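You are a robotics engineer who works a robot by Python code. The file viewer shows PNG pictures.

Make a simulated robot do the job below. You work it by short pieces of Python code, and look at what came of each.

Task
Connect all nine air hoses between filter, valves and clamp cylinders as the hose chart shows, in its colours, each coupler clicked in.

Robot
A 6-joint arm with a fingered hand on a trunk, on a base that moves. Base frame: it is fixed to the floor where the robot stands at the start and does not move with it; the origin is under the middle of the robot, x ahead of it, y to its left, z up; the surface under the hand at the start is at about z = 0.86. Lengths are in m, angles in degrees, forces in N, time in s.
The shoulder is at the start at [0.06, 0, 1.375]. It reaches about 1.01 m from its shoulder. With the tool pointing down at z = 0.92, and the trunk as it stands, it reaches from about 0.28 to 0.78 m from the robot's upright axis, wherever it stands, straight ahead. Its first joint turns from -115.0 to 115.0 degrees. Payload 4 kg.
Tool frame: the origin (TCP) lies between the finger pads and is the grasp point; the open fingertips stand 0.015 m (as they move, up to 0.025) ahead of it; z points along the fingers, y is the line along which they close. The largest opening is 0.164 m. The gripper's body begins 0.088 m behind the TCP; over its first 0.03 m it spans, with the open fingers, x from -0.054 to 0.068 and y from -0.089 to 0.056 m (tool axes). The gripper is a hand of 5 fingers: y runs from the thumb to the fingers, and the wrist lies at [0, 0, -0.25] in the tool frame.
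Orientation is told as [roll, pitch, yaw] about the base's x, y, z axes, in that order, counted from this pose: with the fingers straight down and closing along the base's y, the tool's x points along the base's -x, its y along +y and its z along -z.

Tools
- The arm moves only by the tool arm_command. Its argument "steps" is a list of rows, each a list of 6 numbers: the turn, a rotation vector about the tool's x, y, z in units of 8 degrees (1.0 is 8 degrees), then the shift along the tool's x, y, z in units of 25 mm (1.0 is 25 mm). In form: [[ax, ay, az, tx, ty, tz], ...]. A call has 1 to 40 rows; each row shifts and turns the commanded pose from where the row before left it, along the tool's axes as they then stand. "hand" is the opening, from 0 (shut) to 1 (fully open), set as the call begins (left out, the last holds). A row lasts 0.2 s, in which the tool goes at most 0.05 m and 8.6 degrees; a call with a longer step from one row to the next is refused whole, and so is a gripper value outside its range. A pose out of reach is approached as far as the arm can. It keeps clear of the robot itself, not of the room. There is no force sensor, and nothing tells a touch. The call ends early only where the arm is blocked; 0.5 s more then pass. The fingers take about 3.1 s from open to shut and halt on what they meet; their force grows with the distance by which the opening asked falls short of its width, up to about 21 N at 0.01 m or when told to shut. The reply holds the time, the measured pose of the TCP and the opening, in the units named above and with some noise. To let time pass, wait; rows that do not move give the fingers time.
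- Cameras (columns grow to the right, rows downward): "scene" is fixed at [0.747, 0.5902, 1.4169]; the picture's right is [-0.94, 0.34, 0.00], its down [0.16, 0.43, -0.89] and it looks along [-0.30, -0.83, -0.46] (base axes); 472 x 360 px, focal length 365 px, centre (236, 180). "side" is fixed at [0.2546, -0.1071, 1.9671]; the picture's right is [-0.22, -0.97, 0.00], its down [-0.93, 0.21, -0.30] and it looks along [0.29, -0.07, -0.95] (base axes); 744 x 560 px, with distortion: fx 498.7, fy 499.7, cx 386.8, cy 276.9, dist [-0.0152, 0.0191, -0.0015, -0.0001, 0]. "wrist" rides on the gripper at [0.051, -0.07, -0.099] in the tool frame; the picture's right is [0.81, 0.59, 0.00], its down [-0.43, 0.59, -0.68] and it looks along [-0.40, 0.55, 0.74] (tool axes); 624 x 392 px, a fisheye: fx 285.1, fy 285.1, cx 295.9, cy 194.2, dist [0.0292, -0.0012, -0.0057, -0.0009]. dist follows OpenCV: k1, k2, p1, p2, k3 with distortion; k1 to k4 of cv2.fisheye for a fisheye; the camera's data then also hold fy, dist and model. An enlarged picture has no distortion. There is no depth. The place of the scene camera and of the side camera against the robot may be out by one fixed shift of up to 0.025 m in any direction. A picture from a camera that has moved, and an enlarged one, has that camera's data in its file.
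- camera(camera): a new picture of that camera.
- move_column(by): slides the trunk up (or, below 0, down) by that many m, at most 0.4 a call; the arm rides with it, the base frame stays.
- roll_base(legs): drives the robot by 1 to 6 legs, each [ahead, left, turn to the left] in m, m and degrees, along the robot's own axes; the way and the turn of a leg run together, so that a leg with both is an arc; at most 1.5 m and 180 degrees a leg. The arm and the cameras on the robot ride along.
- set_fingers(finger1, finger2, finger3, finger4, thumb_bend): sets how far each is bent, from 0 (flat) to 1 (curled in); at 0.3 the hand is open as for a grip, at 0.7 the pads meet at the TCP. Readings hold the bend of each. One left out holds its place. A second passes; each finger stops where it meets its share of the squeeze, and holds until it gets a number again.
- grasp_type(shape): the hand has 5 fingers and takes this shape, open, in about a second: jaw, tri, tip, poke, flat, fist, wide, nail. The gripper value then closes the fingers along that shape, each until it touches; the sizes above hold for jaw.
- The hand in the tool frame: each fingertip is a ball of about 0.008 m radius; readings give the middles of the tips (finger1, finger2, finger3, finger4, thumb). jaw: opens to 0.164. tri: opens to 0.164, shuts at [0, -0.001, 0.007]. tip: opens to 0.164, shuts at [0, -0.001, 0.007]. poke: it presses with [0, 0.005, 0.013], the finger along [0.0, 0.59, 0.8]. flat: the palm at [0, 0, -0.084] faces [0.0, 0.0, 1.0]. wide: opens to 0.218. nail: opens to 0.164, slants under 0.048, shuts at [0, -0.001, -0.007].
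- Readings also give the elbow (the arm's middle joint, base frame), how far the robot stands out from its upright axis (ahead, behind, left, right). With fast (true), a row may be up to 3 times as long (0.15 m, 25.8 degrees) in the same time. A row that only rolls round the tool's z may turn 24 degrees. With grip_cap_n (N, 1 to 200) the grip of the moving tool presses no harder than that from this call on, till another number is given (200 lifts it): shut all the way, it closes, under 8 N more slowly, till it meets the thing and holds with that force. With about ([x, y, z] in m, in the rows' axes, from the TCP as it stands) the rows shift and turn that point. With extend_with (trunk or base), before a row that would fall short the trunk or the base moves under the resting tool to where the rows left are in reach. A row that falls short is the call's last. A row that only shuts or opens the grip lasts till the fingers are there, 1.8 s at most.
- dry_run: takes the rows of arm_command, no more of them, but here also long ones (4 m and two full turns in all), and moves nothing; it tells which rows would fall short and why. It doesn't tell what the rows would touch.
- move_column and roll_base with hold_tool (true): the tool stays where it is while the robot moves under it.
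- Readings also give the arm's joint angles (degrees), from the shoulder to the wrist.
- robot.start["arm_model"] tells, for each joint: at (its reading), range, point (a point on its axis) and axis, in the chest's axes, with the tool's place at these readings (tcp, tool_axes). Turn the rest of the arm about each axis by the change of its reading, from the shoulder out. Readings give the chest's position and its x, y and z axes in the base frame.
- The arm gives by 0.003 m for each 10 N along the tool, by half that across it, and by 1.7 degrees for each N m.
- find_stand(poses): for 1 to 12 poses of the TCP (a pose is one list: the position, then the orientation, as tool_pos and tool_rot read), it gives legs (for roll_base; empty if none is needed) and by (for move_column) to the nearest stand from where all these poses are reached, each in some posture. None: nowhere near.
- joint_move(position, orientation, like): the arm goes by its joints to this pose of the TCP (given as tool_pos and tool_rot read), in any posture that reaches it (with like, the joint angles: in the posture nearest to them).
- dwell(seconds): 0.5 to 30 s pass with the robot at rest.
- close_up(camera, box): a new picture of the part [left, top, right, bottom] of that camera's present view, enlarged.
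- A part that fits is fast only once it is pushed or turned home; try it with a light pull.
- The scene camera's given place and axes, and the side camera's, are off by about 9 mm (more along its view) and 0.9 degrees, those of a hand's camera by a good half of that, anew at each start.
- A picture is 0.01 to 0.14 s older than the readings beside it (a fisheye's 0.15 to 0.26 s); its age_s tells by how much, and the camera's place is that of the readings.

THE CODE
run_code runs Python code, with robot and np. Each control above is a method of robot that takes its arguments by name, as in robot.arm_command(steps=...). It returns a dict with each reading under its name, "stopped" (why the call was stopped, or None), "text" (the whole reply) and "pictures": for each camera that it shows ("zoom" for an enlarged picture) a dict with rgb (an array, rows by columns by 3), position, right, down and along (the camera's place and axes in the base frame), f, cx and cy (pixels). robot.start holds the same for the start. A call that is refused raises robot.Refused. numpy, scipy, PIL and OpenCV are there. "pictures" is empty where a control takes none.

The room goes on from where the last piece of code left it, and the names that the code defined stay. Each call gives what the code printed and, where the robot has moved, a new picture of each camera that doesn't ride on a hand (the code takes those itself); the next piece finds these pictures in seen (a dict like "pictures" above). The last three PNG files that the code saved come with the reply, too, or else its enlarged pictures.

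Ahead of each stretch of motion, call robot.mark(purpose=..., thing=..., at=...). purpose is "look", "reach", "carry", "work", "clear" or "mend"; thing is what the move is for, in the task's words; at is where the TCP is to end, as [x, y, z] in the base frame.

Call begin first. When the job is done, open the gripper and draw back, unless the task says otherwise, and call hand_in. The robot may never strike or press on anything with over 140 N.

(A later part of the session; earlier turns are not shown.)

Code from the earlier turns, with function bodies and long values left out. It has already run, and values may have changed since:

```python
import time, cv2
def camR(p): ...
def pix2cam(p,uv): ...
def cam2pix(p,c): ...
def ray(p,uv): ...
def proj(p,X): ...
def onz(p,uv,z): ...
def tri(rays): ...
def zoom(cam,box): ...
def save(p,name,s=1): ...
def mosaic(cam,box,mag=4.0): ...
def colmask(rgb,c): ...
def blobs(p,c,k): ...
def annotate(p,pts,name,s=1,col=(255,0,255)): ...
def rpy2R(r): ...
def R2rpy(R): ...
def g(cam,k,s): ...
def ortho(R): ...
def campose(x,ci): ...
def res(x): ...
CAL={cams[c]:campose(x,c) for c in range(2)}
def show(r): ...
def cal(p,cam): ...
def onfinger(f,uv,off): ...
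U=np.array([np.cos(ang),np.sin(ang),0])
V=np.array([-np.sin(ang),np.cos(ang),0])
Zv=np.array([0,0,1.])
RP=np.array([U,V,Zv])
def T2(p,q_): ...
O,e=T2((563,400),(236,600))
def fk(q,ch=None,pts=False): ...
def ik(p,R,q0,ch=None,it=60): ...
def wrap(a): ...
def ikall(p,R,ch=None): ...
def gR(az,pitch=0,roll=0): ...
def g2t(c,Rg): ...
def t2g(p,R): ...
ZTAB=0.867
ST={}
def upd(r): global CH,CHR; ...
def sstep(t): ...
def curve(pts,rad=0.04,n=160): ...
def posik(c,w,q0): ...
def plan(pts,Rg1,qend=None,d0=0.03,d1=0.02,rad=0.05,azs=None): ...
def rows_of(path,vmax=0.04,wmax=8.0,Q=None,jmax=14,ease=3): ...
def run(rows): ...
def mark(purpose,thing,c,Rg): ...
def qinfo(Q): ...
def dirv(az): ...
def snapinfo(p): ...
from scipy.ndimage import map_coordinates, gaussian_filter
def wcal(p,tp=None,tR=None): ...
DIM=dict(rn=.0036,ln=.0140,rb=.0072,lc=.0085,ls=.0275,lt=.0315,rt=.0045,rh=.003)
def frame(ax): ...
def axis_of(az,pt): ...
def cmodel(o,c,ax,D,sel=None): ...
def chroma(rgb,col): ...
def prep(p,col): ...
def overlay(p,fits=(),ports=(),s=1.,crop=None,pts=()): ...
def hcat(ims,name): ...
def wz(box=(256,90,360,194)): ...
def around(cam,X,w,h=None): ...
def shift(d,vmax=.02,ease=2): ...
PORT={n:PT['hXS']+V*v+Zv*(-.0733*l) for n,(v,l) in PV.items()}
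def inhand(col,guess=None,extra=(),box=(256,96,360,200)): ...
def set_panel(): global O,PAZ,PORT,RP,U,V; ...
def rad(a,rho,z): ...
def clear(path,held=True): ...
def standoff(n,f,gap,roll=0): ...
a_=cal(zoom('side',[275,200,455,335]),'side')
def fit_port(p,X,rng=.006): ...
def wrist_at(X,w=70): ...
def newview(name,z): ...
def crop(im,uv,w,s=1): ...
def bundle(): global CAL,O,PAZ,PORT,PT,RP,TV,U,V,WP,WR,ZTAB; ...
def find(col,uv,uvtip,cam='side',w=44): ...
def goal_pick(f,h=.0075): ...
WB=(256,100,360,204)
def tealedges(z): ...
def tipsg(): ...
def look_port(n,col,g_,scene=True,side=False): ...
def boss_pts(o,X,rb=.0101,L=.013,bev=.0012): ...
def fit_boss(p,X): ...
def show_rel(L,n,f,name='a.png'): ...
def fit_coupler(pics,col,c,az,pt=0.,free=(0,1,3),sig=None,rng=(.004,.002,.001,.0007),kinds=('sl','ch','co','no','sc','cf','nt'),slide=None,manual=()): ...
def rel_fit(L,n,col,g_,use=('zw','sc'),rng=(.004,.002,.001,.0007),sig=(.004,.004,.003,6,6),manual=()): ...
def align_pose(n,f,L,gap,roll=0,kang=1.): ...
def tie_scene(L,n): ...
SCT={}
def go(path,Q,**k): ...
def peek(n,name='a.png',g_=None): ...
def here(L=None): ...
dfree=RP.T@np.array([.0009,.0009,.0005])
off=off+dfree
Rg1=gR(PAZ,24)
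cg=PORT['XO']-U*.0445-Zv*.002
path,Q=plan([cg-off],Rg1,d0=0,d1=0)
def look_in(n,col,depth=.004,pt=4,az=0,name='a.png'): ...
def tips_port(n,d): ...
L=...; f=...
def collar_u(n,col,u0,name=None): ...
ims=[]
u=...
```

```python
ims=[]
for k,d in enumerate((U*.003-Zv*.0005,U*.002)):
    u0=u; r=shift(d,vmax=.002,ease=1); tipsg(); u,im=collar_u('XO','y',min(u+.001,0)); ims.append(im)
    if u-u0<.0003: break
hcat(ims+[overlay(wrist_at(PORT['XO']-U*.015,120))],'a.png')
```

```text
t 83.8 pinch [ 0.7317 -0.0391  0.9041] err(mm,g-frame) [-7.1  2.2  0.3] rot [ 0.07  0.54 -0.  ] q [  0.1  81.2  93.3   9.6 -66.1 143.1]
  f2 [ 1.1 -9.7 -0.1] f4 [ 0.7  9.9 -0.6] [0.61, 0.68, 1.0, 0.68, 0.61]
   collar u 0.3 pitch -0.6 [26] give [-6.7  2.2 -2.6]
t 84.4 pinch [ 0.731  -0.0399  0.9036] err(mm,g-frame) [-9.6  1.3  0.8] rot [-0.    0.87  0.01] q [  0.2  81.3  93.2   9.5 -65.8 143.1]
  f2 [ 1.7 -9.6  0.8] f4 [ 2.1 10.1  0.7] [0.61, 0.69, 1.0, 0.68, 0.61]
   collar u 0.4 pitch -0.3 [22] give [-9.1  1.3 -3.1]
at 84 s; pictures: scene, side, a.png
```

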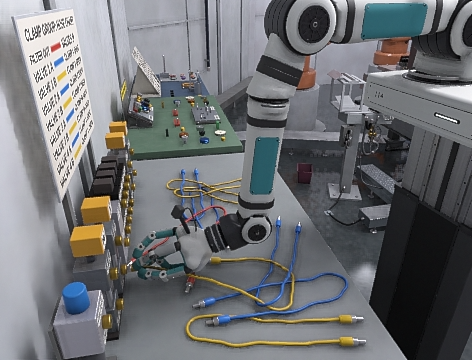

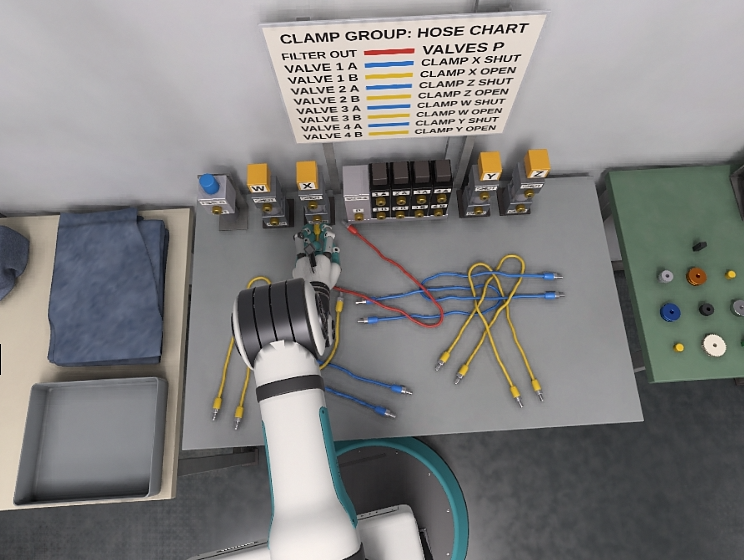

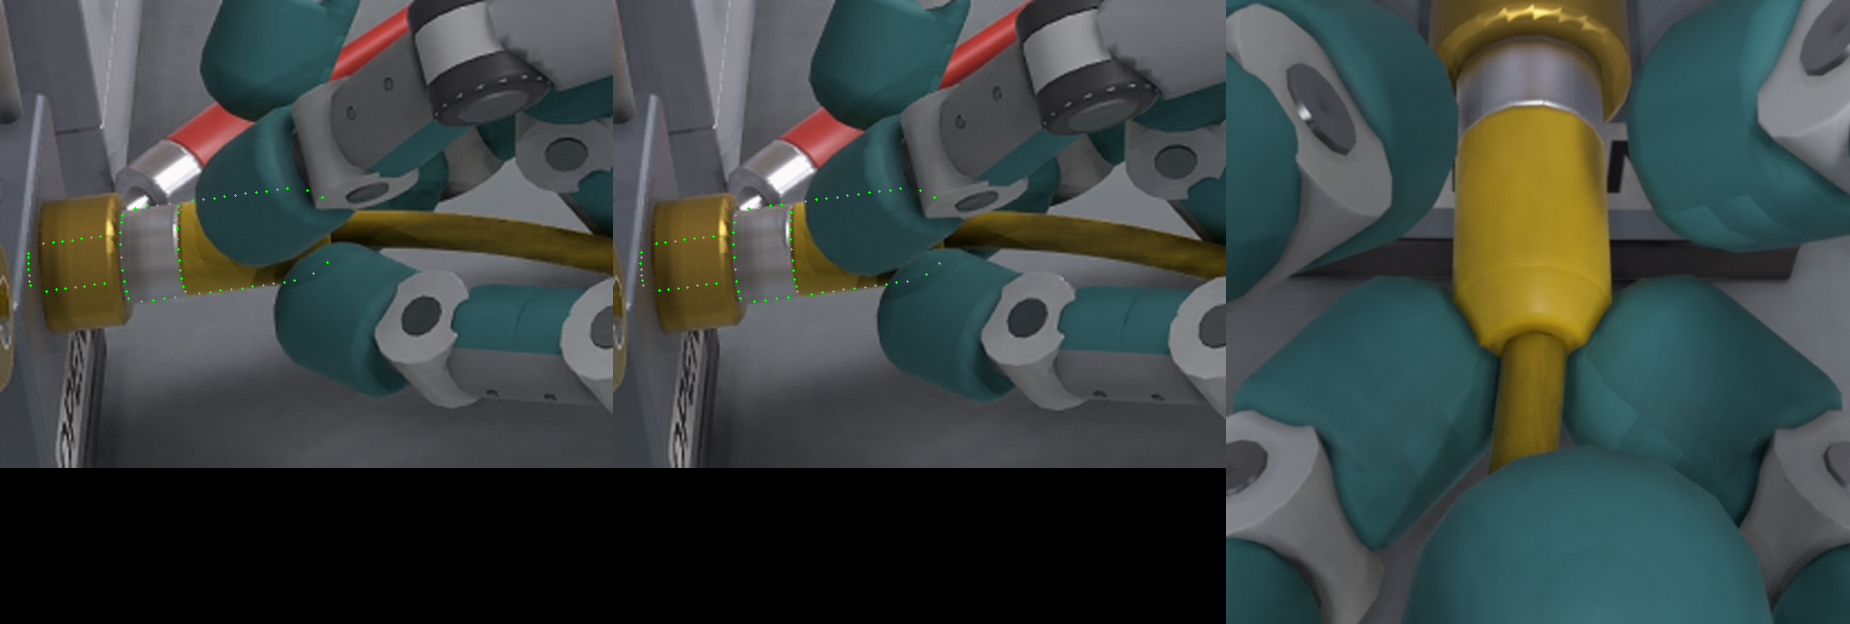

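```python
cc,Rg=t2g(ST['cp']+off,ST['cR']); print(RP@(cc-PORT['XO'])*1000)
r=shift(-U*.021,vmax=.005,ease=2); tipsg(); u,im=collar_u('XO','y',0)
hcat([im,overlay(wrist_at(PORT['XO']-U*.02,120))],'a.png')
```

```text
[-21.5   0.   -1.7]
t 86.0 pinch [ 0.7223 -0.0375  0.9086] err(mm,g-frame) [3.2 2.2 0.6] rot [ 0.14 -0.29 -0.07] q [ -0.2  80.6  95.7   9.8 -68.6 143.5]
  f2 [ 2.1 -9.4  0.2] f4 [ 2.1 10.1  0.7] [0.61, 0.68, 1.0, 0.68, 0.61]
   collar u 0.2 pitch -2.1 [31] give [2.7 2.2 1.8]
at 86 s; pictures: scene, side, a.png
```

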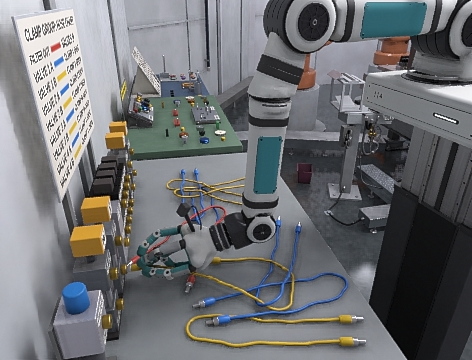

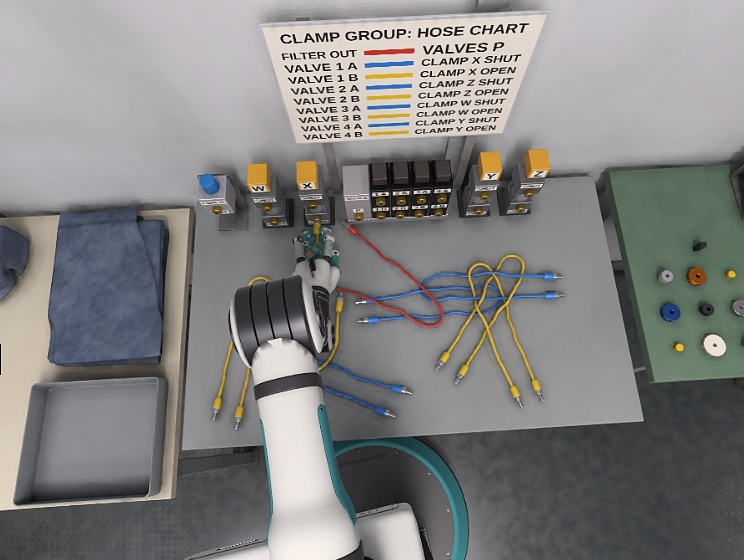

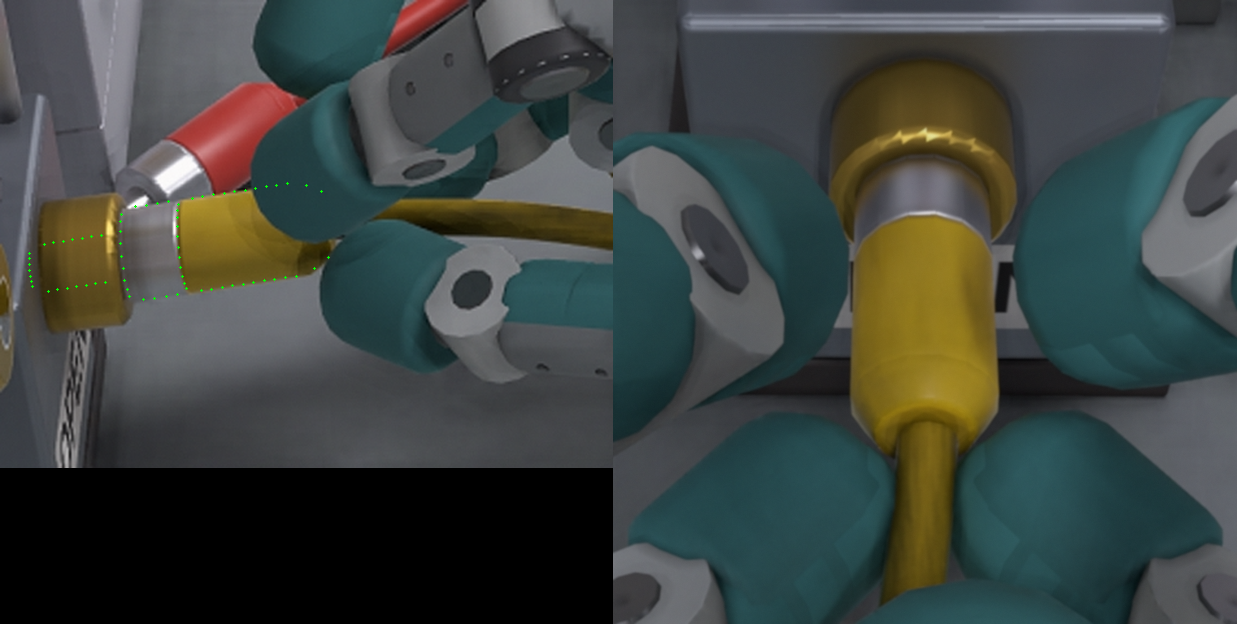

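```python
DONE=['XO']
hose_px=np.array([(510,207),(560,250),(620,298),(680,357),(770,410),(850,480)])/1.5
HP=onz(a_,hose_px,ZTAB+.004) if False else onz(cal(a_,'side'),hose_px,ZTAB+.004); print((HP-O)@RP.T)
for az_,uv_ in ((37,(-.048,-.12)),(45,(-.1,-.11)),(55,(-.1,-.11)),(55,(-.05,-.08)),(20,(-.06,-.09)),(PAZ,(-.045,-.098))):
    for ro in(0,-4): print(az_,uv_,ro,ikall(*g2t(np.r_[(O+U*uv_[0]+V*uv_[1])[:2],.87],gR(az_,0,ro))))
print(ikall(*g2t(PORT['P']-U*.03,gR(PAZ,24))),ikall(*g2t(PORT['1B']-U*.03,gR(PAZ,24))),ikall(*g2t(PORT['4B']-U*.03,gR(PAZ,24))),ikall(*g2t(PORT['ZO']-U*.03,gR(PAZ,24))),ikall(*g2t(PORT['YO']-U*.03,gR(PAZ,24))))
```

```text
[[-0.0139 -0.0907 -0.1185]
 [-0.0331 -0.1093 -0.1185]
 [-0.0544 -0.1315 -0.1185]
 [-0.08   -0.1533 -0.1185]
 [-0.1035 -0.1864 -0.1185]
 [-0.1333 -0.2148 -0.1185]]
37 (-0.048, -0.12) 0 [(array([29., 80., 76., 90., 43., -3.]), True), (array([ 29.,  80.,  76., -90., -43., 177.]), False)]
37 (-0.048, -0.12) -4 [(array([ 29.,  79.,  79.,  96.,  41., -11.]), True), (array([ 29.,  79.,  79., -84., -41., 169.]), True)]
45 (-0.1, -0.11) 0 [(array([31., 77., 83., 85., 46., -9.]), True), (array([ 31.,  77.,  83., -95., -46., 171.]), True)]
45 (-0.1, -0.11) -4 [(array([ 31.,  77.,  85.,  91.,  45., -17.]), True), (array([ 31.,  77.,  85., -89., -45., 163.]), True)]
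55 (-0.1, -0.11) 0 [(array([32., 80., 75., 72., 51., -4.]), True), (array([  32.,   80.,   75., -108.,  -51.,  176.]), False)]
55 (-0.1, -0.11) -4 [(array([ 32.,  79.,  78.,  77.,  49., -11.]), True), (array([  32.,   79.,   78., -103.,  -49.,  169.]), True)]
55 (-0.05, -0.08) 0 [(array([27., 84., 65., 71., 51.,  5.]), True), (array([  27.,   84.,   65., -109.,  -51., -175.]), False)]
55 (-0.05, -0.08) -4 [(array([27., 83., 69., 76., 49., -3.]), True), (array([  27.,   83.,   69., -104.,  -49.,  177.]), False)]
20 (-0.06, -0.09) 0 [(array([ 23.,  75.,  91., 126.,  39., -20.]), True), (array([ 23.,  75.,  91., -54., -39., 160.]), True)]
20 (-0.06, -0.09) -4 [(array([ 22.,  75.,  92., 132.,  39., -28.]), True), (array([ 22.,  75.,  92., -48., -39., 152.]), True)]
-9.527857412017262 (-0.045, -0.098) 0 [(array([ 13.,  74.,  95., 176.,  37., -35.]), False), (array([ 13.,  74.,  95.,  -4., -37., 145.]), True)]
-9.527857412017262 (-0.045, -0.098) -4 [(array([  12.,   74.,   95., -178.,   37.,  -42.]), False), (array([ 12.,  74.,  95.,   2., -37., 138.]), True)]
[(array([ 13.,  81.,  95., 176.,  67., -36.]), False), (array([ 13.,  81.,  95.,  -4., -67., 144.]), True)] [(array([ 20.,  81.,  93., 169.,  67., -35.]), False), (array([ 20.,  81.,  93., -11., -67., 145.]), True)] [(array([ 36.,  83.,  85., 151.,  61., -30.]), True), (array([ 36.,  83.,  85., -29., -61., 150.]), True)] [(array([ 53.,  92.,  57., 123.,  52.,  -9.]), True), (array([ 53.,  92.,  57., -57., -52., 171.]), True)] [(array([ 46.,  86.,  75., 138.,  57., -22.]), True), (array([ 46.,  86.,  75., -42., -57., 158.]), True)]
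at 86 s; pictures: none, as the robot has not moved
```

```python
def uvz(u,v,h): return np.r_[(O+U*u+V*v)[:2],ZTAB+h]
cc,Rg=t2g(ST['cp'],ST['cR'])
mark('clear','yellow hose at CLAMP X OPEN',cc-U*.02+Zv*.04,Rg)
r=upd(robot.set_fingers(finger2=0.625,finger4=0.625,finger1=0.60,thumb_bend=0.64)); tipsg()
cg=uvz(-.0505,-.1275,.0085); Rg1=gR(36.7)
path,Q=plan([cc-U*.03+Zv*.05,uvz(-.11,-.07,.11),cg-off+Zv*.06-dirv(36.7)*.02,cg-off+Zv*.02],Rg1,qend=np.array([29,80,76,90,43,-3.]),d0=.035,d1=.025,rad=.04); qinfo(Q); clear(path,False)
mark('mend','red hose, coupler lying at the valve block',cg,Rg1)
r=go(path,Q,vmax=.03,wmax=8); tipsg()
w=robot.camera(camera='wrist')['pictures']['wrist']; zw=wcal(wz((226,40,386,200)),ST['cp']+off,ST['cR'])
hcat([overlay(w,s=1.5),overlay(zw,pts=[cg-Zv*.004])],'a.png')
```

```text
f2 [ -1.9 -22.8  -2.2] f4 [-1.6 24.  -2.7] [0.6, 0.62, 1.0, 0.61, 0.64]
q min [ -2.  53.  79.  10. -71.  -3.] max [ 31.  81. 112.  90.  44. 144.] end [30. 77. 79. 90. 43. -3.] ok True
max u (mm) [-25. -37. -49. -57. -60. -56. -43. -31. -24. -18. -10.] worst -10
min h (mm) [25. 45. 72. 82. 85. 86. 83. 76. 62. 41. 18.] worst 18
nose pitch [24, 24, 19, 8, -7, -21, -27, -22, -10, 0, 0]
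t 91.6 pinch [ 0.6908 -0.1633  0.8905] err(mm,g-frame) [0.7 0.  1.3] rot [-0.11 -0.01 -0.24] q [29.8 76.2 79.9 90.3 42.9 -3.3]
  f2 [ -0.6 -24.   -2. ] f4 [-1.9 23.8 -1.3] [0.6, 0.62, 1.0, 0.62, 0.64]
at 92 s; pictures: scene, side, a.png
```

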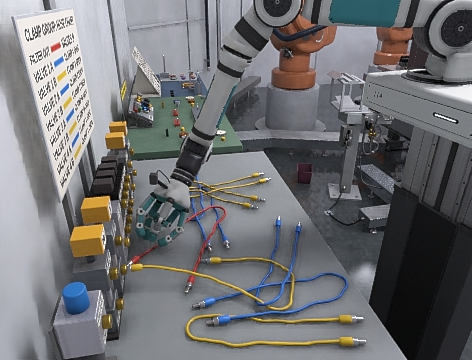

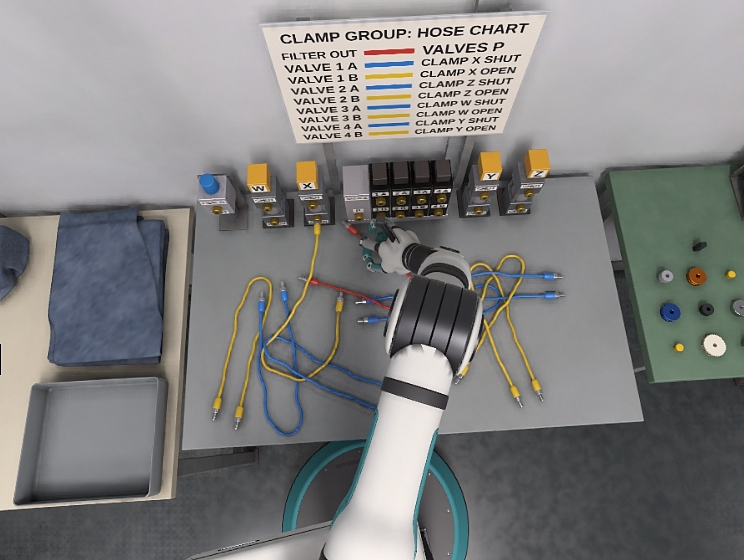

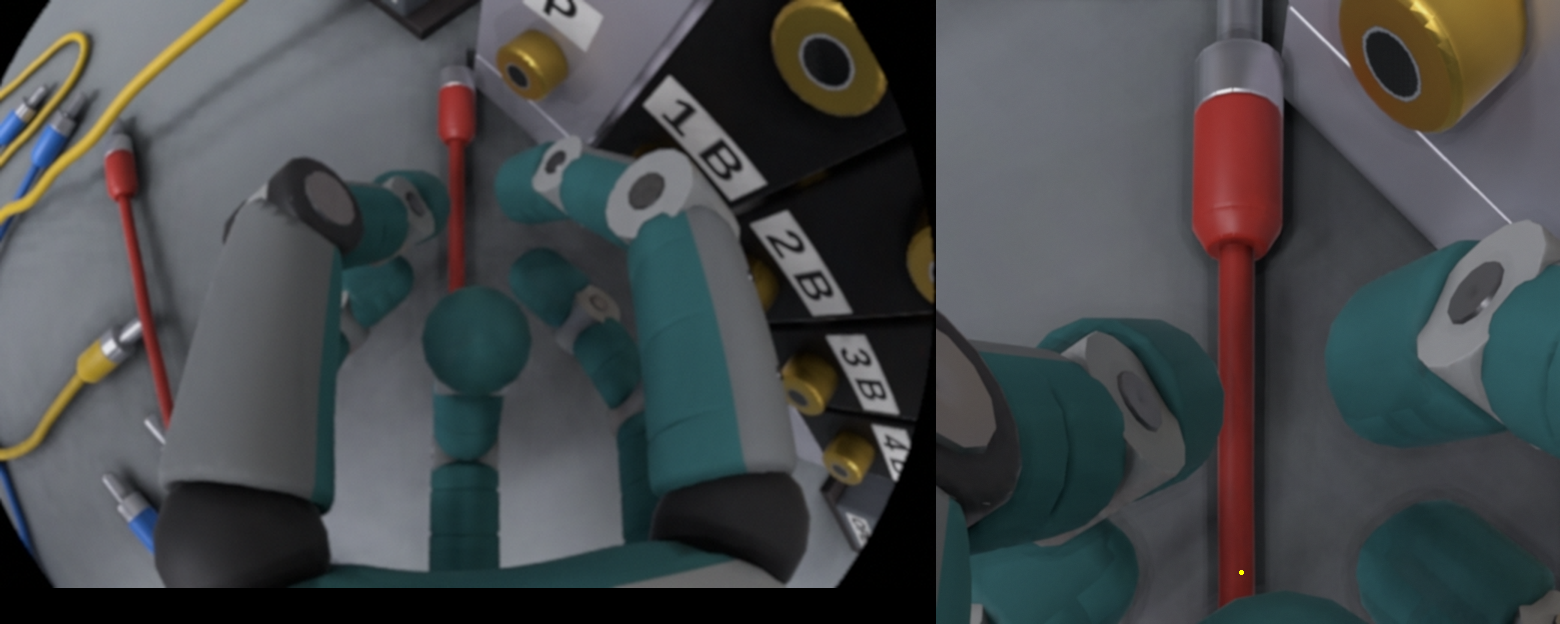

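```python
r=shift(-Zv*.02,vmax=.012)
r=upd(robot.set_fingers(finger2=0.70,finger4=0.70)); r=upd(robot.dwell(seconds=.5)); tipsg()
cc,Rg=t2g(ST['cp'],ST['cR'])
path,Q=plan([cc-U*.06-V*.018+Zv*.0005],gR(33),d0=0,d1=0)
r=go(path,Q,vmax=.012); tipsg()
i0=overlay(wz((226,40,386,200)))
r=upd(robot.set_fingers(finger2=0.625,finger4=0.625)); tipsg()
def look_pick(col,c,az,w=110,free=(0,1,3),pt=0,h=.0073):
    z=wrist_at(np.array(c)-dirv(az)*.012,w); zw=wcal(z,ST['cp']+off,ST['cR']); f=fit_coupler([zw],col,np.r_[c[:2],ZTAB+h],az,pt,free=free,rng=(.008,.004,.002,.001,.0007))
    print('collar front uv',np.round((RP@(f['c']-O))[:2],4),'h %.1f az %.1f pt %.1f'%((f['c'][2]-ZTAB)*1000,f['az'],f['pt']),f['n'],round(f['inl'],2)); return f,overlay(zw,[f])
cc,Rg=t2g(ST['cp']+off,ST['cR'])
f,i1=look_pick('r',cc+dirv(35)*.083,35,w=130); hcat([i0,i1],'a.png')
```

```text
t 92.7 pinch [ 0.6907 -0.1618  0.87  ] err(mm,g-frame) [1.5 1.2 0.8] rot [ 0.14 -0.29  0.03] q [29.9 79.4 77.1 90.6 43.3 -3.6]
  f2 [ 0.  -4.8 -0.9] f4 [ 2.4 10.5  0.6] [0.6, 0.7, 1.0, 0.68, 0.64]
t 97.3 pinch [ 0.6296 -0.1692  0.8702] err(mm,g-frame) [2.5 1.2 0.5] rot [ 0.01 -0.25 -0.01] q [ 33.5  75.2  90.   99.7  44.1 -16.2]
  f2 [-0.6 -4.6 -1.4] f4 [ 2.2 10.2  1.7] [0.6, 0.7, 1.0, 0.68, 0.64]
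  f2 [ -4.3 -12.7  -1.6] f4 [-1.1 23.8 -0.7] [0.6, 0.68, 1.0, 0.63, 0.64]
collar front uv [-0.0477 -0.0913] h 7.3 az 47.3 pt 0.0 [4] 1.0
at 99 s; pictures: scene, side, a.png
```

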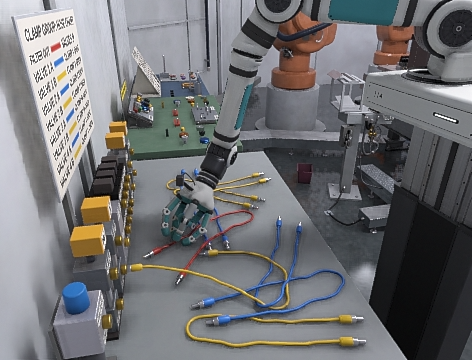

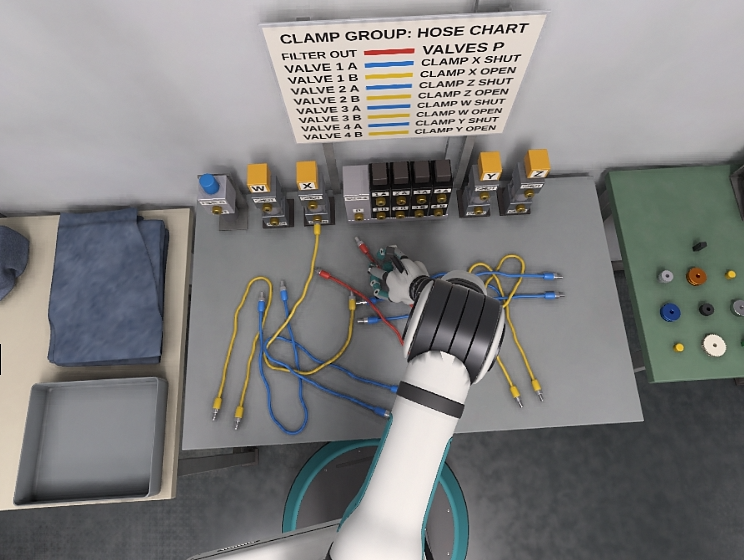

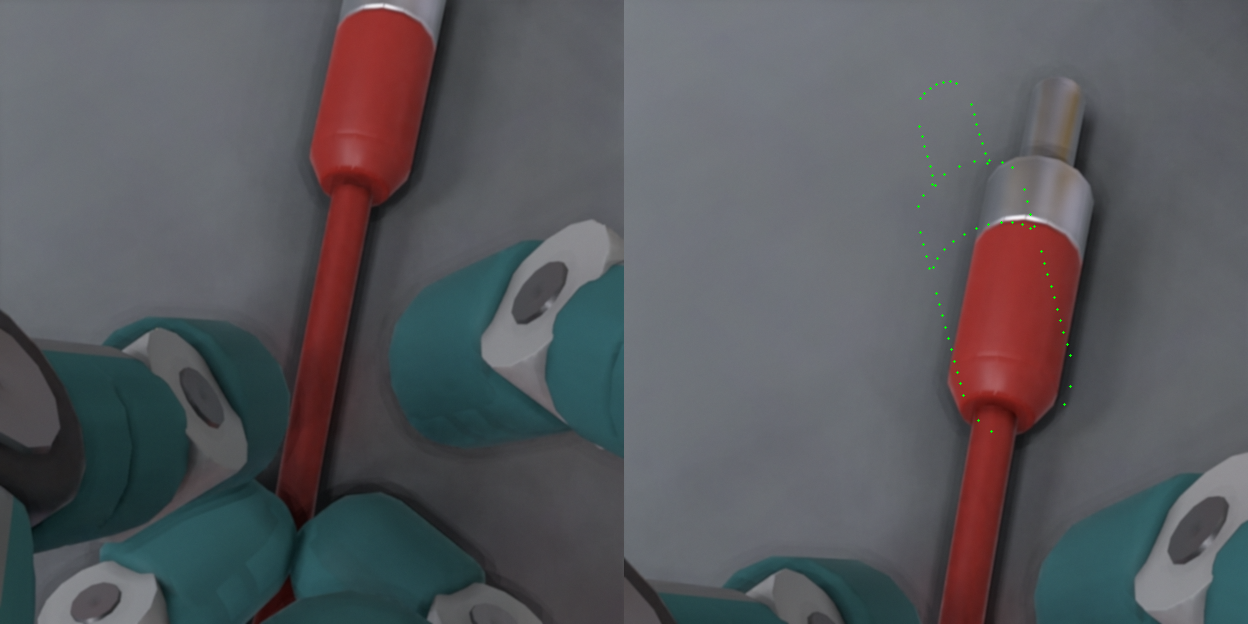

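```python
def coarse(p,col,c,az,R=.02,daz=40,h=.0073):
    m=cv2.GaussianBlur(colmask(p['rgb'],col).astype(np.float32),(0,0),1.5); teal=colmask(p['rgb'],'t')
    S=np.array([[s,l,w] for s in(-.012,-.017,-.022,-.026) for l,w in((0,1),(.005,1),(-.005,1),(.0105,-1),(-.0105,-1))]+[[-.004,0,-2],[-.004,.004,-1],[-.004,-.004,-1],[-.038,0,1],[-.045,0,.7],[-.038,.007,-.7],[-.038,-.007,-.7]])
    g_=np.arange(-R,R+1e-9,.0015); G=np.array([[a,b] for a in g_ for b in g_])+c[:2]; best=(-1e9,)
    for a in np.arange(az-daz,az+daz+1,5):
        d=dirv(a)[:2]; l=np.array([-d[1],d[0]]); P=(G[:,None]+S[:,0:1]*d+S[:,1:2]*l).reshape(-1,2); uv=proj(p,np.c_[P,np.full(len(P),ZTAB+h)])
        s=(map_coordinates(m,uv.T[::-1],order=1).reshape(len(G),-1)*S[:,2]).sum(1); k=s.argmax()
        if s[k]>best[0]: best=(s[k],G[k],a)
    return np.r_[best[1],ZTAB+h],best[2],best[0]
def fit_lying(p,col,c,az,R=.02,daz=40,free=(0,1,3),h=.0073,pt=0):
    c,az,s=coarse(p,col,np.array(c),az,R,daz,h); f=fit_coupler([p],col,c,az,pt,free=free,sig=(.004,.004,.003,6,6)); f['score']=s
    print(col,'collar front uv',np.round((RP@(f['c']-O))[:2],4),'h %.1f az %.1f pt %.1f'%((f['c'][2]-ZTAB)*1000,f['az'],f['pt']),f['n'],round(f['inl'],2),'score %.1f'%s); return f
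def look_pick(col,c,az,w=110,**k):
    z=wrist_at(np.array(c)-dirv(az)*.012,w); zw=wcal(z,ST['cp']+off,ST['cR']); f=fit_lying(zw,col,c,az,**k); return f,overlay(zw,[f])
def side_find(col,c,az,w=60,cam='side',**k):
    q=around(cam,np.array(c)-dirv(az)*.012,w); f=fit_lying(q,col,c,az,**k); return f,overlay(q,[f],s=.8 if cam=='side' else 1.2)
f,i1=look_pick('r',cc+dirv(30)*.083,28,w=130); f_s,i2=side_find('r',f['c'],f['az']); hcat([i1,i2],'a.png')
print(ikall(*g2t(*goal_pick(f))))
```

```text
r collar front uv [-0.0409 -0.098 ] h 7.3 az 22.4 pt 0.0 [56] 0.93 score 13.7
r collar front uv [-0.0413 -0.0949] h 7.3 az 22.1 pt 0.0 [60] 0.95 score 13.7
[(array([ 25.,  76.,  88., 118.,  39., -17.]), True), (array([ 25.,  76.,  88., -62., -39., 163.]), True)]
at 99 s; pictures: a.png
```

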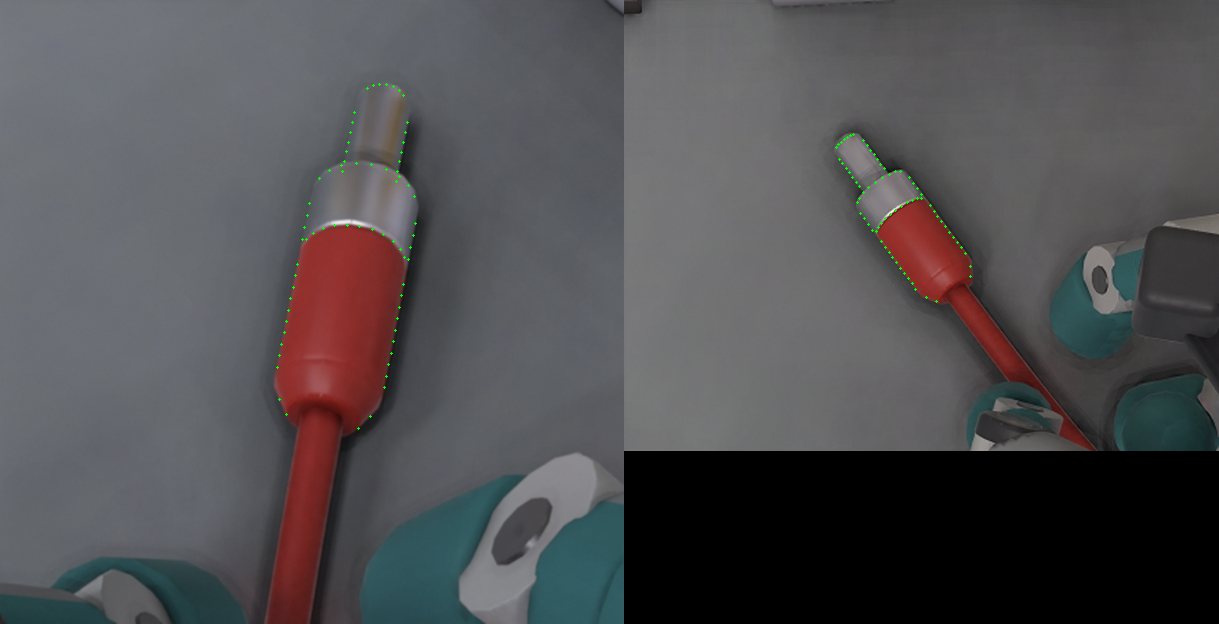

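```python
print(off); BACK=.021
cg,Rg1=goal_pick(f,.0078); cc,Rg=t2g(ST['cp'],ST['cR'])
mark('reach','red hose, coupler for VALVES P',cg,Rg1)
path,Q=plan([(cc+cg-off)/2+Zv*.003,cg-off],Rg1,d0=0,d1=.01,rad=.03); clear(path,False)
r=go(path,Q,vmax=.015); tipsg()
f0=dict(c=np.array([BACK,0,0]),az=0,pt=0)
fi,pg=inhand('r',f0,box=WB); i0=overlay(pg[0],[fi])
r=upd(robot.set_fingers(finger2=0.68,finger4=0.68)); tipsg()
fi,pg=inhand('r',fi,box=WB); i1=overlay(pg[0],[fi])
r=upd(robot.dwell(seconds=1)); tipsg()
fi,pg=inhand('r',fi,box=WB); i2=overlay(pg[0],[fi]); hcat([i0,i1,i2],'a.png')
```

```text
[0.0015 0.0009 0.0003]
max u (mm) [-70. -65. -60. -55. -51. -46. -41. -36. -31. -26. -21.] worst -21
min h (mm) [-1. -1. -0.  0.  0.  0. -0. -0. -1. -2. -2.] worst -2
nose pitch [0, 0, 0, 0, 0, 0, 0, 0, 0, 0, 0]
t 100.6 pinch [ 0.6849 -0.1436  0.8725] err(mm,g-frame) [-0.1  0.6  4. ] rot [-0.25 -0.18 -0.31] q [ 25.4  75.2  89.  119.1  38.9 -17.8]
  f2 [ -5.8 -18.2  -3.6] f4 [-1.  23.7 -0.8] [0.6, 0.64, 1.0, 0.62, 0.64]
in hand: collar front [24.2  1.9 -1.5] yaw 0.2 pitch 0.6 sd [0.16 0.04 0.43 0.13 0.63] [54] 1.0
  f2 [  2.1 -14.1   0.2] f4 [ 0.4 11.5 -0.3] [0.6, 0.66, 1.0, 0.67, 0.64]
in hand: collar front [23.7 -0.2  0.2] yaw 1.6 pitch 0.5 sd [0.28 0.06 0.67 0.2  0.94] [42] 0.98
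  f2 [ -1.6 -10.3   0. ] f4 [ 1.1 16.2 -0.1] [0.6, 0.68, 1.0, 0.65, 0.64]
in hand: collar front [22.4 -0.2 -0.6] yaw -6.4 pitch 1.8 sd [0.28 0.06 0.7  0.2  0.9 ] [44] 1.0
at 104 s; pictures: scene, side, a.png
```

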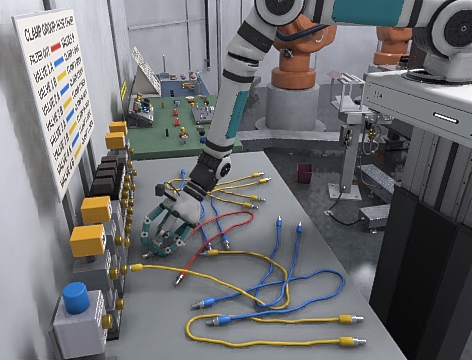

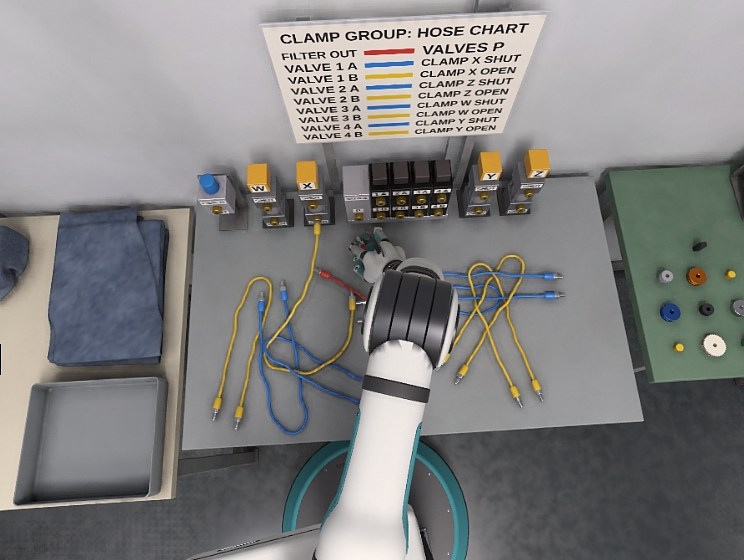

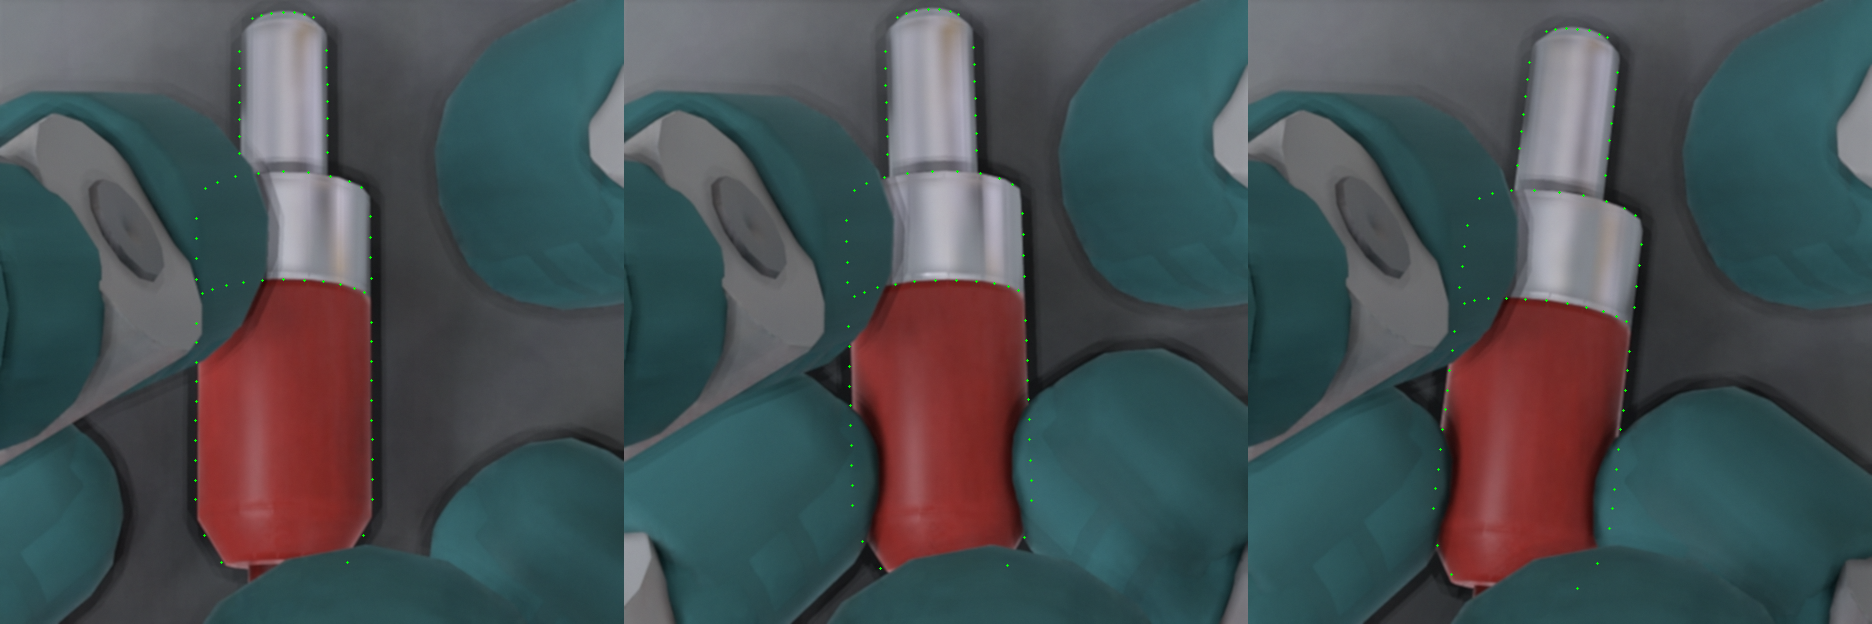

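```python
c1,Rg1=standoff('P',dict(c=fi['c'],az=0,pt=3),.014,roll=16); print(ikall(*g2t(c1,Rg1)))
mark('carry','red hose, coupler for VALVES P',PORT['P']-U*.022,Rg1)
r=shift(Zv*.012-U*.002,vmax=.004); tipsg()
fi,pg=inhand('r',fi,box=WB); i0=overlay(pg[0],[fi])
cc,Rg=t2g(ST['cp']+off,ST['cR']); hcat([i0,overlay(around('scene',cc+Rg[:,0]*.01,45),s=1.5)],'a.png')
```

```text
[(array([ 19.,  68.,  98., 148.,  35.,  -4.]), True), (array([ 19.,  68.,  98., -32., -35., 176.]), False)]
t 104.9 pinch [ 0.684  -0.1407  0.8803] err(mm,g-frame) [ 2.   2.6 -0.2] rot [ 0.19 -0.17  0.08] q [ 25.4  73.8  90.5 118.7  39.  -17.4]
  f2 [ -2.9 -10.5  -2.3] f4 [-0.  16.7 -1.2] [0.6, 0.68, 1.0, 0.65, 0.64]
in hand: collar front [20.2 -1.  -1.5] yaw -12.0 pitch -1.6 sd [0.3  0.06 0.77 0.21 0.89] [45] 1.0
at 105 s; pictures: scene, side, a.png
```

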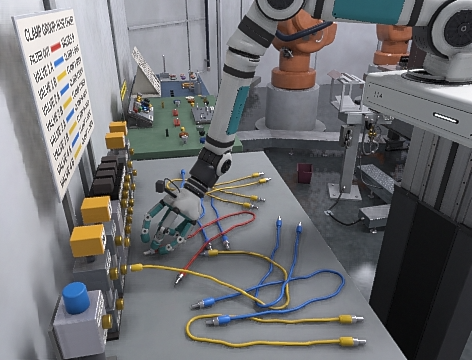

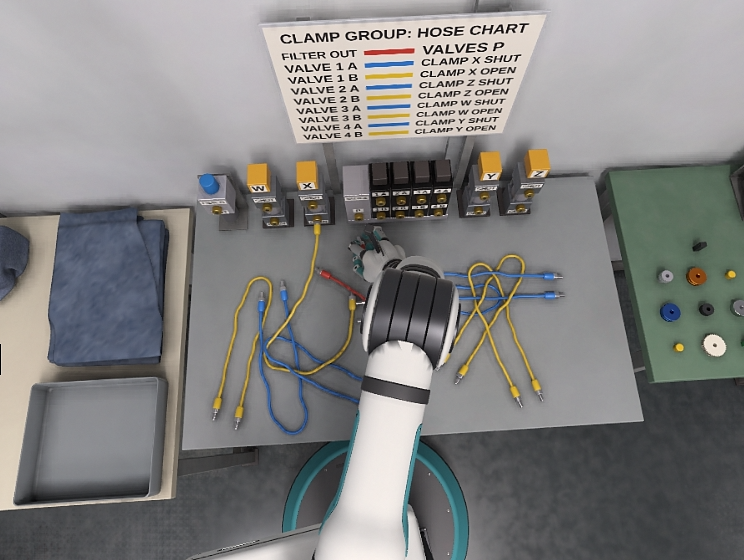

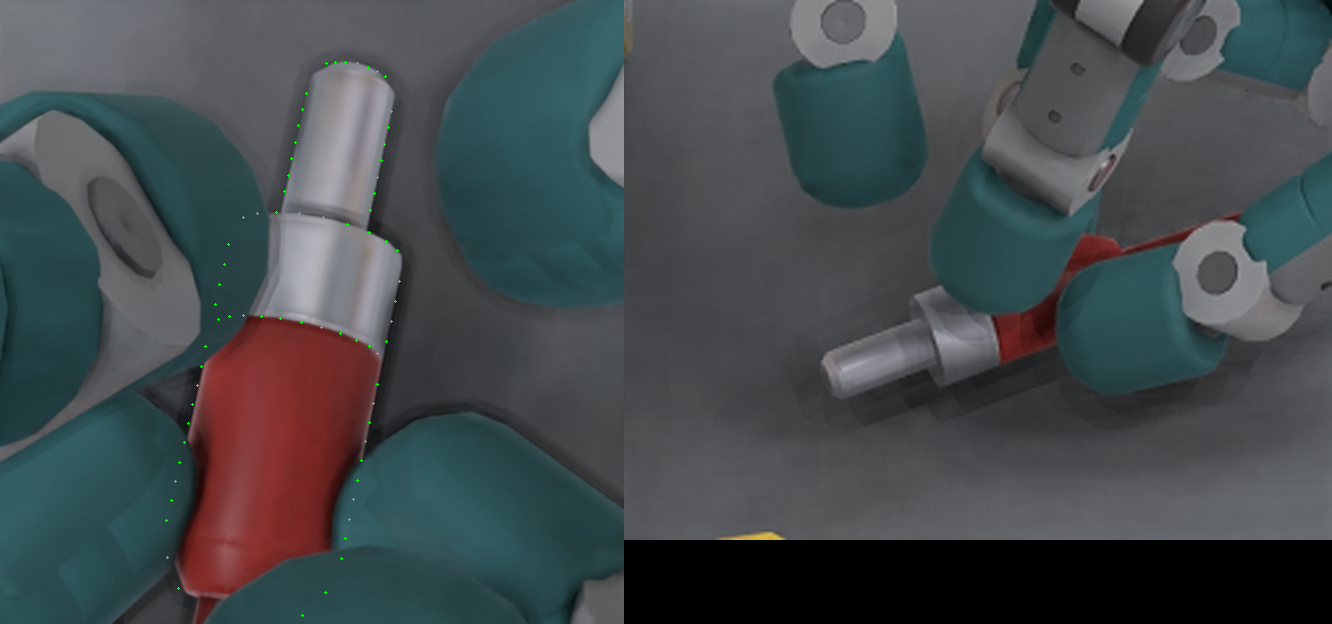

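```python
def carry(n,fh,pts,roll=0,gap=.014,qend=None,d0=.015,d1=.015,rad=.03,vmax=.01,wmax=3.5,lead=.02):
    c1,Rg1=standoff(n,fh,gap,roll); path,Q=plan(list(pts)+[c1-off-U*lead,c1-off],Rg1,qend=qend,d0=d0,d1=d1,rad=rad); qinfo(Q); clear(path)
    r=go(path,Q,vmax=vmax,wmax=wmax); tipsg(); return r
def measure(n,col,g_,**k):
    L=look_port(n,col,g_); tie_scene(L,n); f=rel_fit(L,n,col,g_,**k); show_rel(L,n,f); return f,L
cc,Rg=t2g(ST['cp'],ST['cR'])
fh=dict(c=fi['c'],az=-10,pt=2)
r=carry('P',fh,[cc+Zv*.018-U*.012],roll=10,d0=.005,d1=.01,rad=.015,lead=.012)
fi,pg=inhand('r',fi,box=WB)
f,L=measure('P','r',fi)
```

```text
q min [ 21.  68.  90. 118.  37. -18.] max [ 26.  74.  99. 141.  39. -10.] end [ 21.  69.  97. 141.  37. -10.] ok True
max u (mm) [-23. -25. -28. -31. -32. -32. -29. -25. -20. -16. -11.] worst -11
min h (mm) [10. 13. 17. 21. 25. 28. 31. 33. 34. 35. 35.] worst 10
nose pitch [0, 0, 0, 0, 0, 0, 0, 0, 0, 0, 0]
t 107.5 pinch [ 0.6977 -0.1339  0.9098] err(mm,g-frame) [ 1.5  3.6 -1. ] rot [0.26 0.1  0.03] q [ 20.6  68.6  97.2 140.4  37.  -10. ]
  f2 [ -2.9 -10.5  -2.3] f4 [-0.  16.7 -1.2] [0.6, 0.68, 1.0, 0.65, 0.64]
in hand: collar front [20.9 -0.5 -1.6] yaw -11.0 pitch 3.3 sd [0.35 0.09 0.94 0.23 1.12] [40] 1.0
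scene tie [0.3 0.  0.2] 21 0.11
cam shift [-1.5  1.4 -0.5] slide 4.9 | tip u,v,z [-14.1   2.5  -4.4] yaw -1.0 pitch -0.7 sd [0.05 0.04 0.06 0.19 0.37 0.9 ] [38, 28] 0.97 | in hand [21.8 -0.5 -5.3] -11.1 1.5
at 108 s; pictures: scene, side, a.png
```

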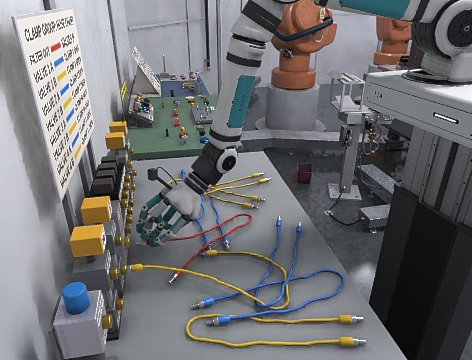

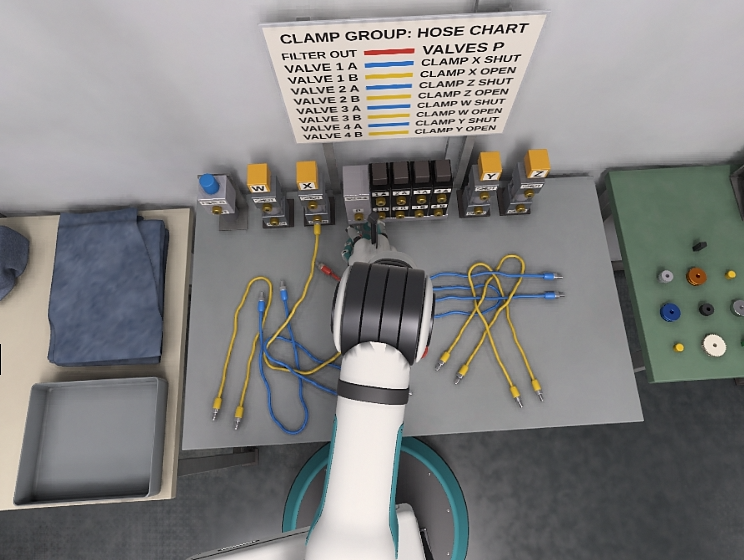

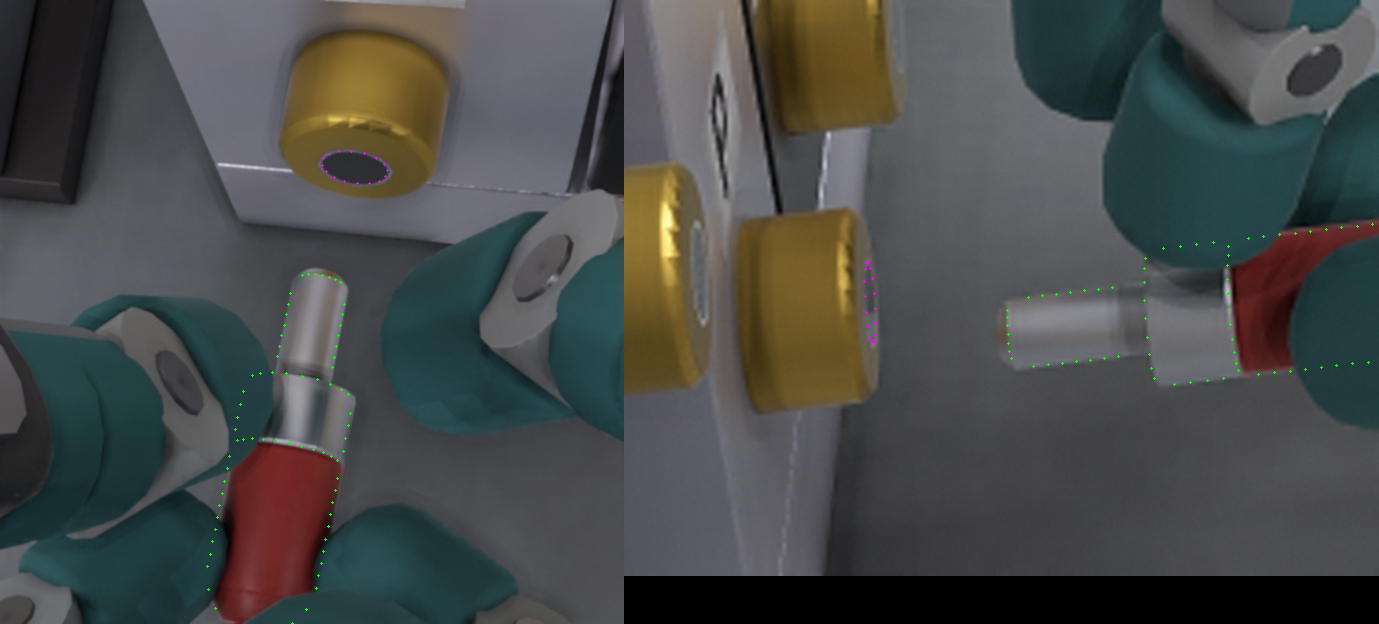

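```python
def enter(n,f,L,kang=.7,depth=.0045):
    c1,Rg1=align_pose(n,f,L,.0035,kang=kang); cc,_=t2g(ST['cp'],ST['cR'])
    path,Q=plan([c1-U*.002,c1+U*(.0035+depth)],Rg1,d0=0,d1=.0035+depth,rad=.002)
    mark('work',THING+', into '+PNAME[n],c1+U*.03,Rg1)
    r=go(path,Q,vmax=.003,wmax=2,ease=2); tipsg(); return r
PNAME={'F':'FILTER OUT','P':'VALVES P'}; PNAME.update({f'{i}{a}':f'VALVE {i} {a}' for i in '1234' for a in 'AB'}); PNAME.update({c+k:f'CLAMP {c} '+w for c in 'WXYZ' for k,w in(('S','SHUT'),('O','OPEN'))})
THING='red hose coupler'
r=enter('P',f,L)
def check_entry(n,col,f,L,name='a.png'):
    L2=look_port(n,col,f['g']); L2['sc']['position']=L2['sc']['position']+SCT.get(n,np.zeros(3)); zw=L2['zw']; zw['position']=zw['position']+L['d']; L2['d']=L['d']
    cc,Rg=t2g(ST['cp']+off+L['d'],ST['cR']); ax=Rg@axis_of(f['g']['az'],f['g']['pt'])
    g_=fit_coupler([zw,L2['sc']],col,cc+Rg@f['g']['c'],np.degrees(np.arctan2(ax[1],ax[0])),np.degrees(np.arcsin(ax[2])),free=(0,1,2,3,4),sig=(.003,.002,.002,4,4),slide=.003,kinds=('sl','ch','co','sc','cf'))
    ax=axis_of(g_['az'],g_['pt']); g_['front']=RP@(g_['c']-PORT[n]); g_['tip']=RP@(g_['c']+ax*DIM['ln']-PORT[n])
    print('collar',np.round(g_['front']*1000,1),'tip',np.round(g_['tip']*1000,1),'yaw %.1f pitch %.1f'%(g_['az']-PAZ,g_['pt']),g_['n'],round(g_['inl'],2)); show_rel(L2,n,g_,name); return g_
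g_=check_entry('P','r',f,L)
```

```text
t 110.3 pinch [ 0.7147 -0.1411  0.9145] err(mm,g-frame) [ 0.6  2.5 -0.1] rot [ 0.28  0.17 -0.2 ] q [ 20.8  69.2  94.1 137.7  35.5  -7.5]
  f2 [-3.4 -8.6 -2.7] f4 [-0.  16.7 -1.2] [0.6, 0.68, 1.0, 0.65, 0.64]
collar [-11.9   0.2  -0.3] tip [ 2.8  1.  -0.4] yaw 3.0 pitch -0.6 [16, 17] 0.87
at 110 s; pictures: scene, side, a.png
```

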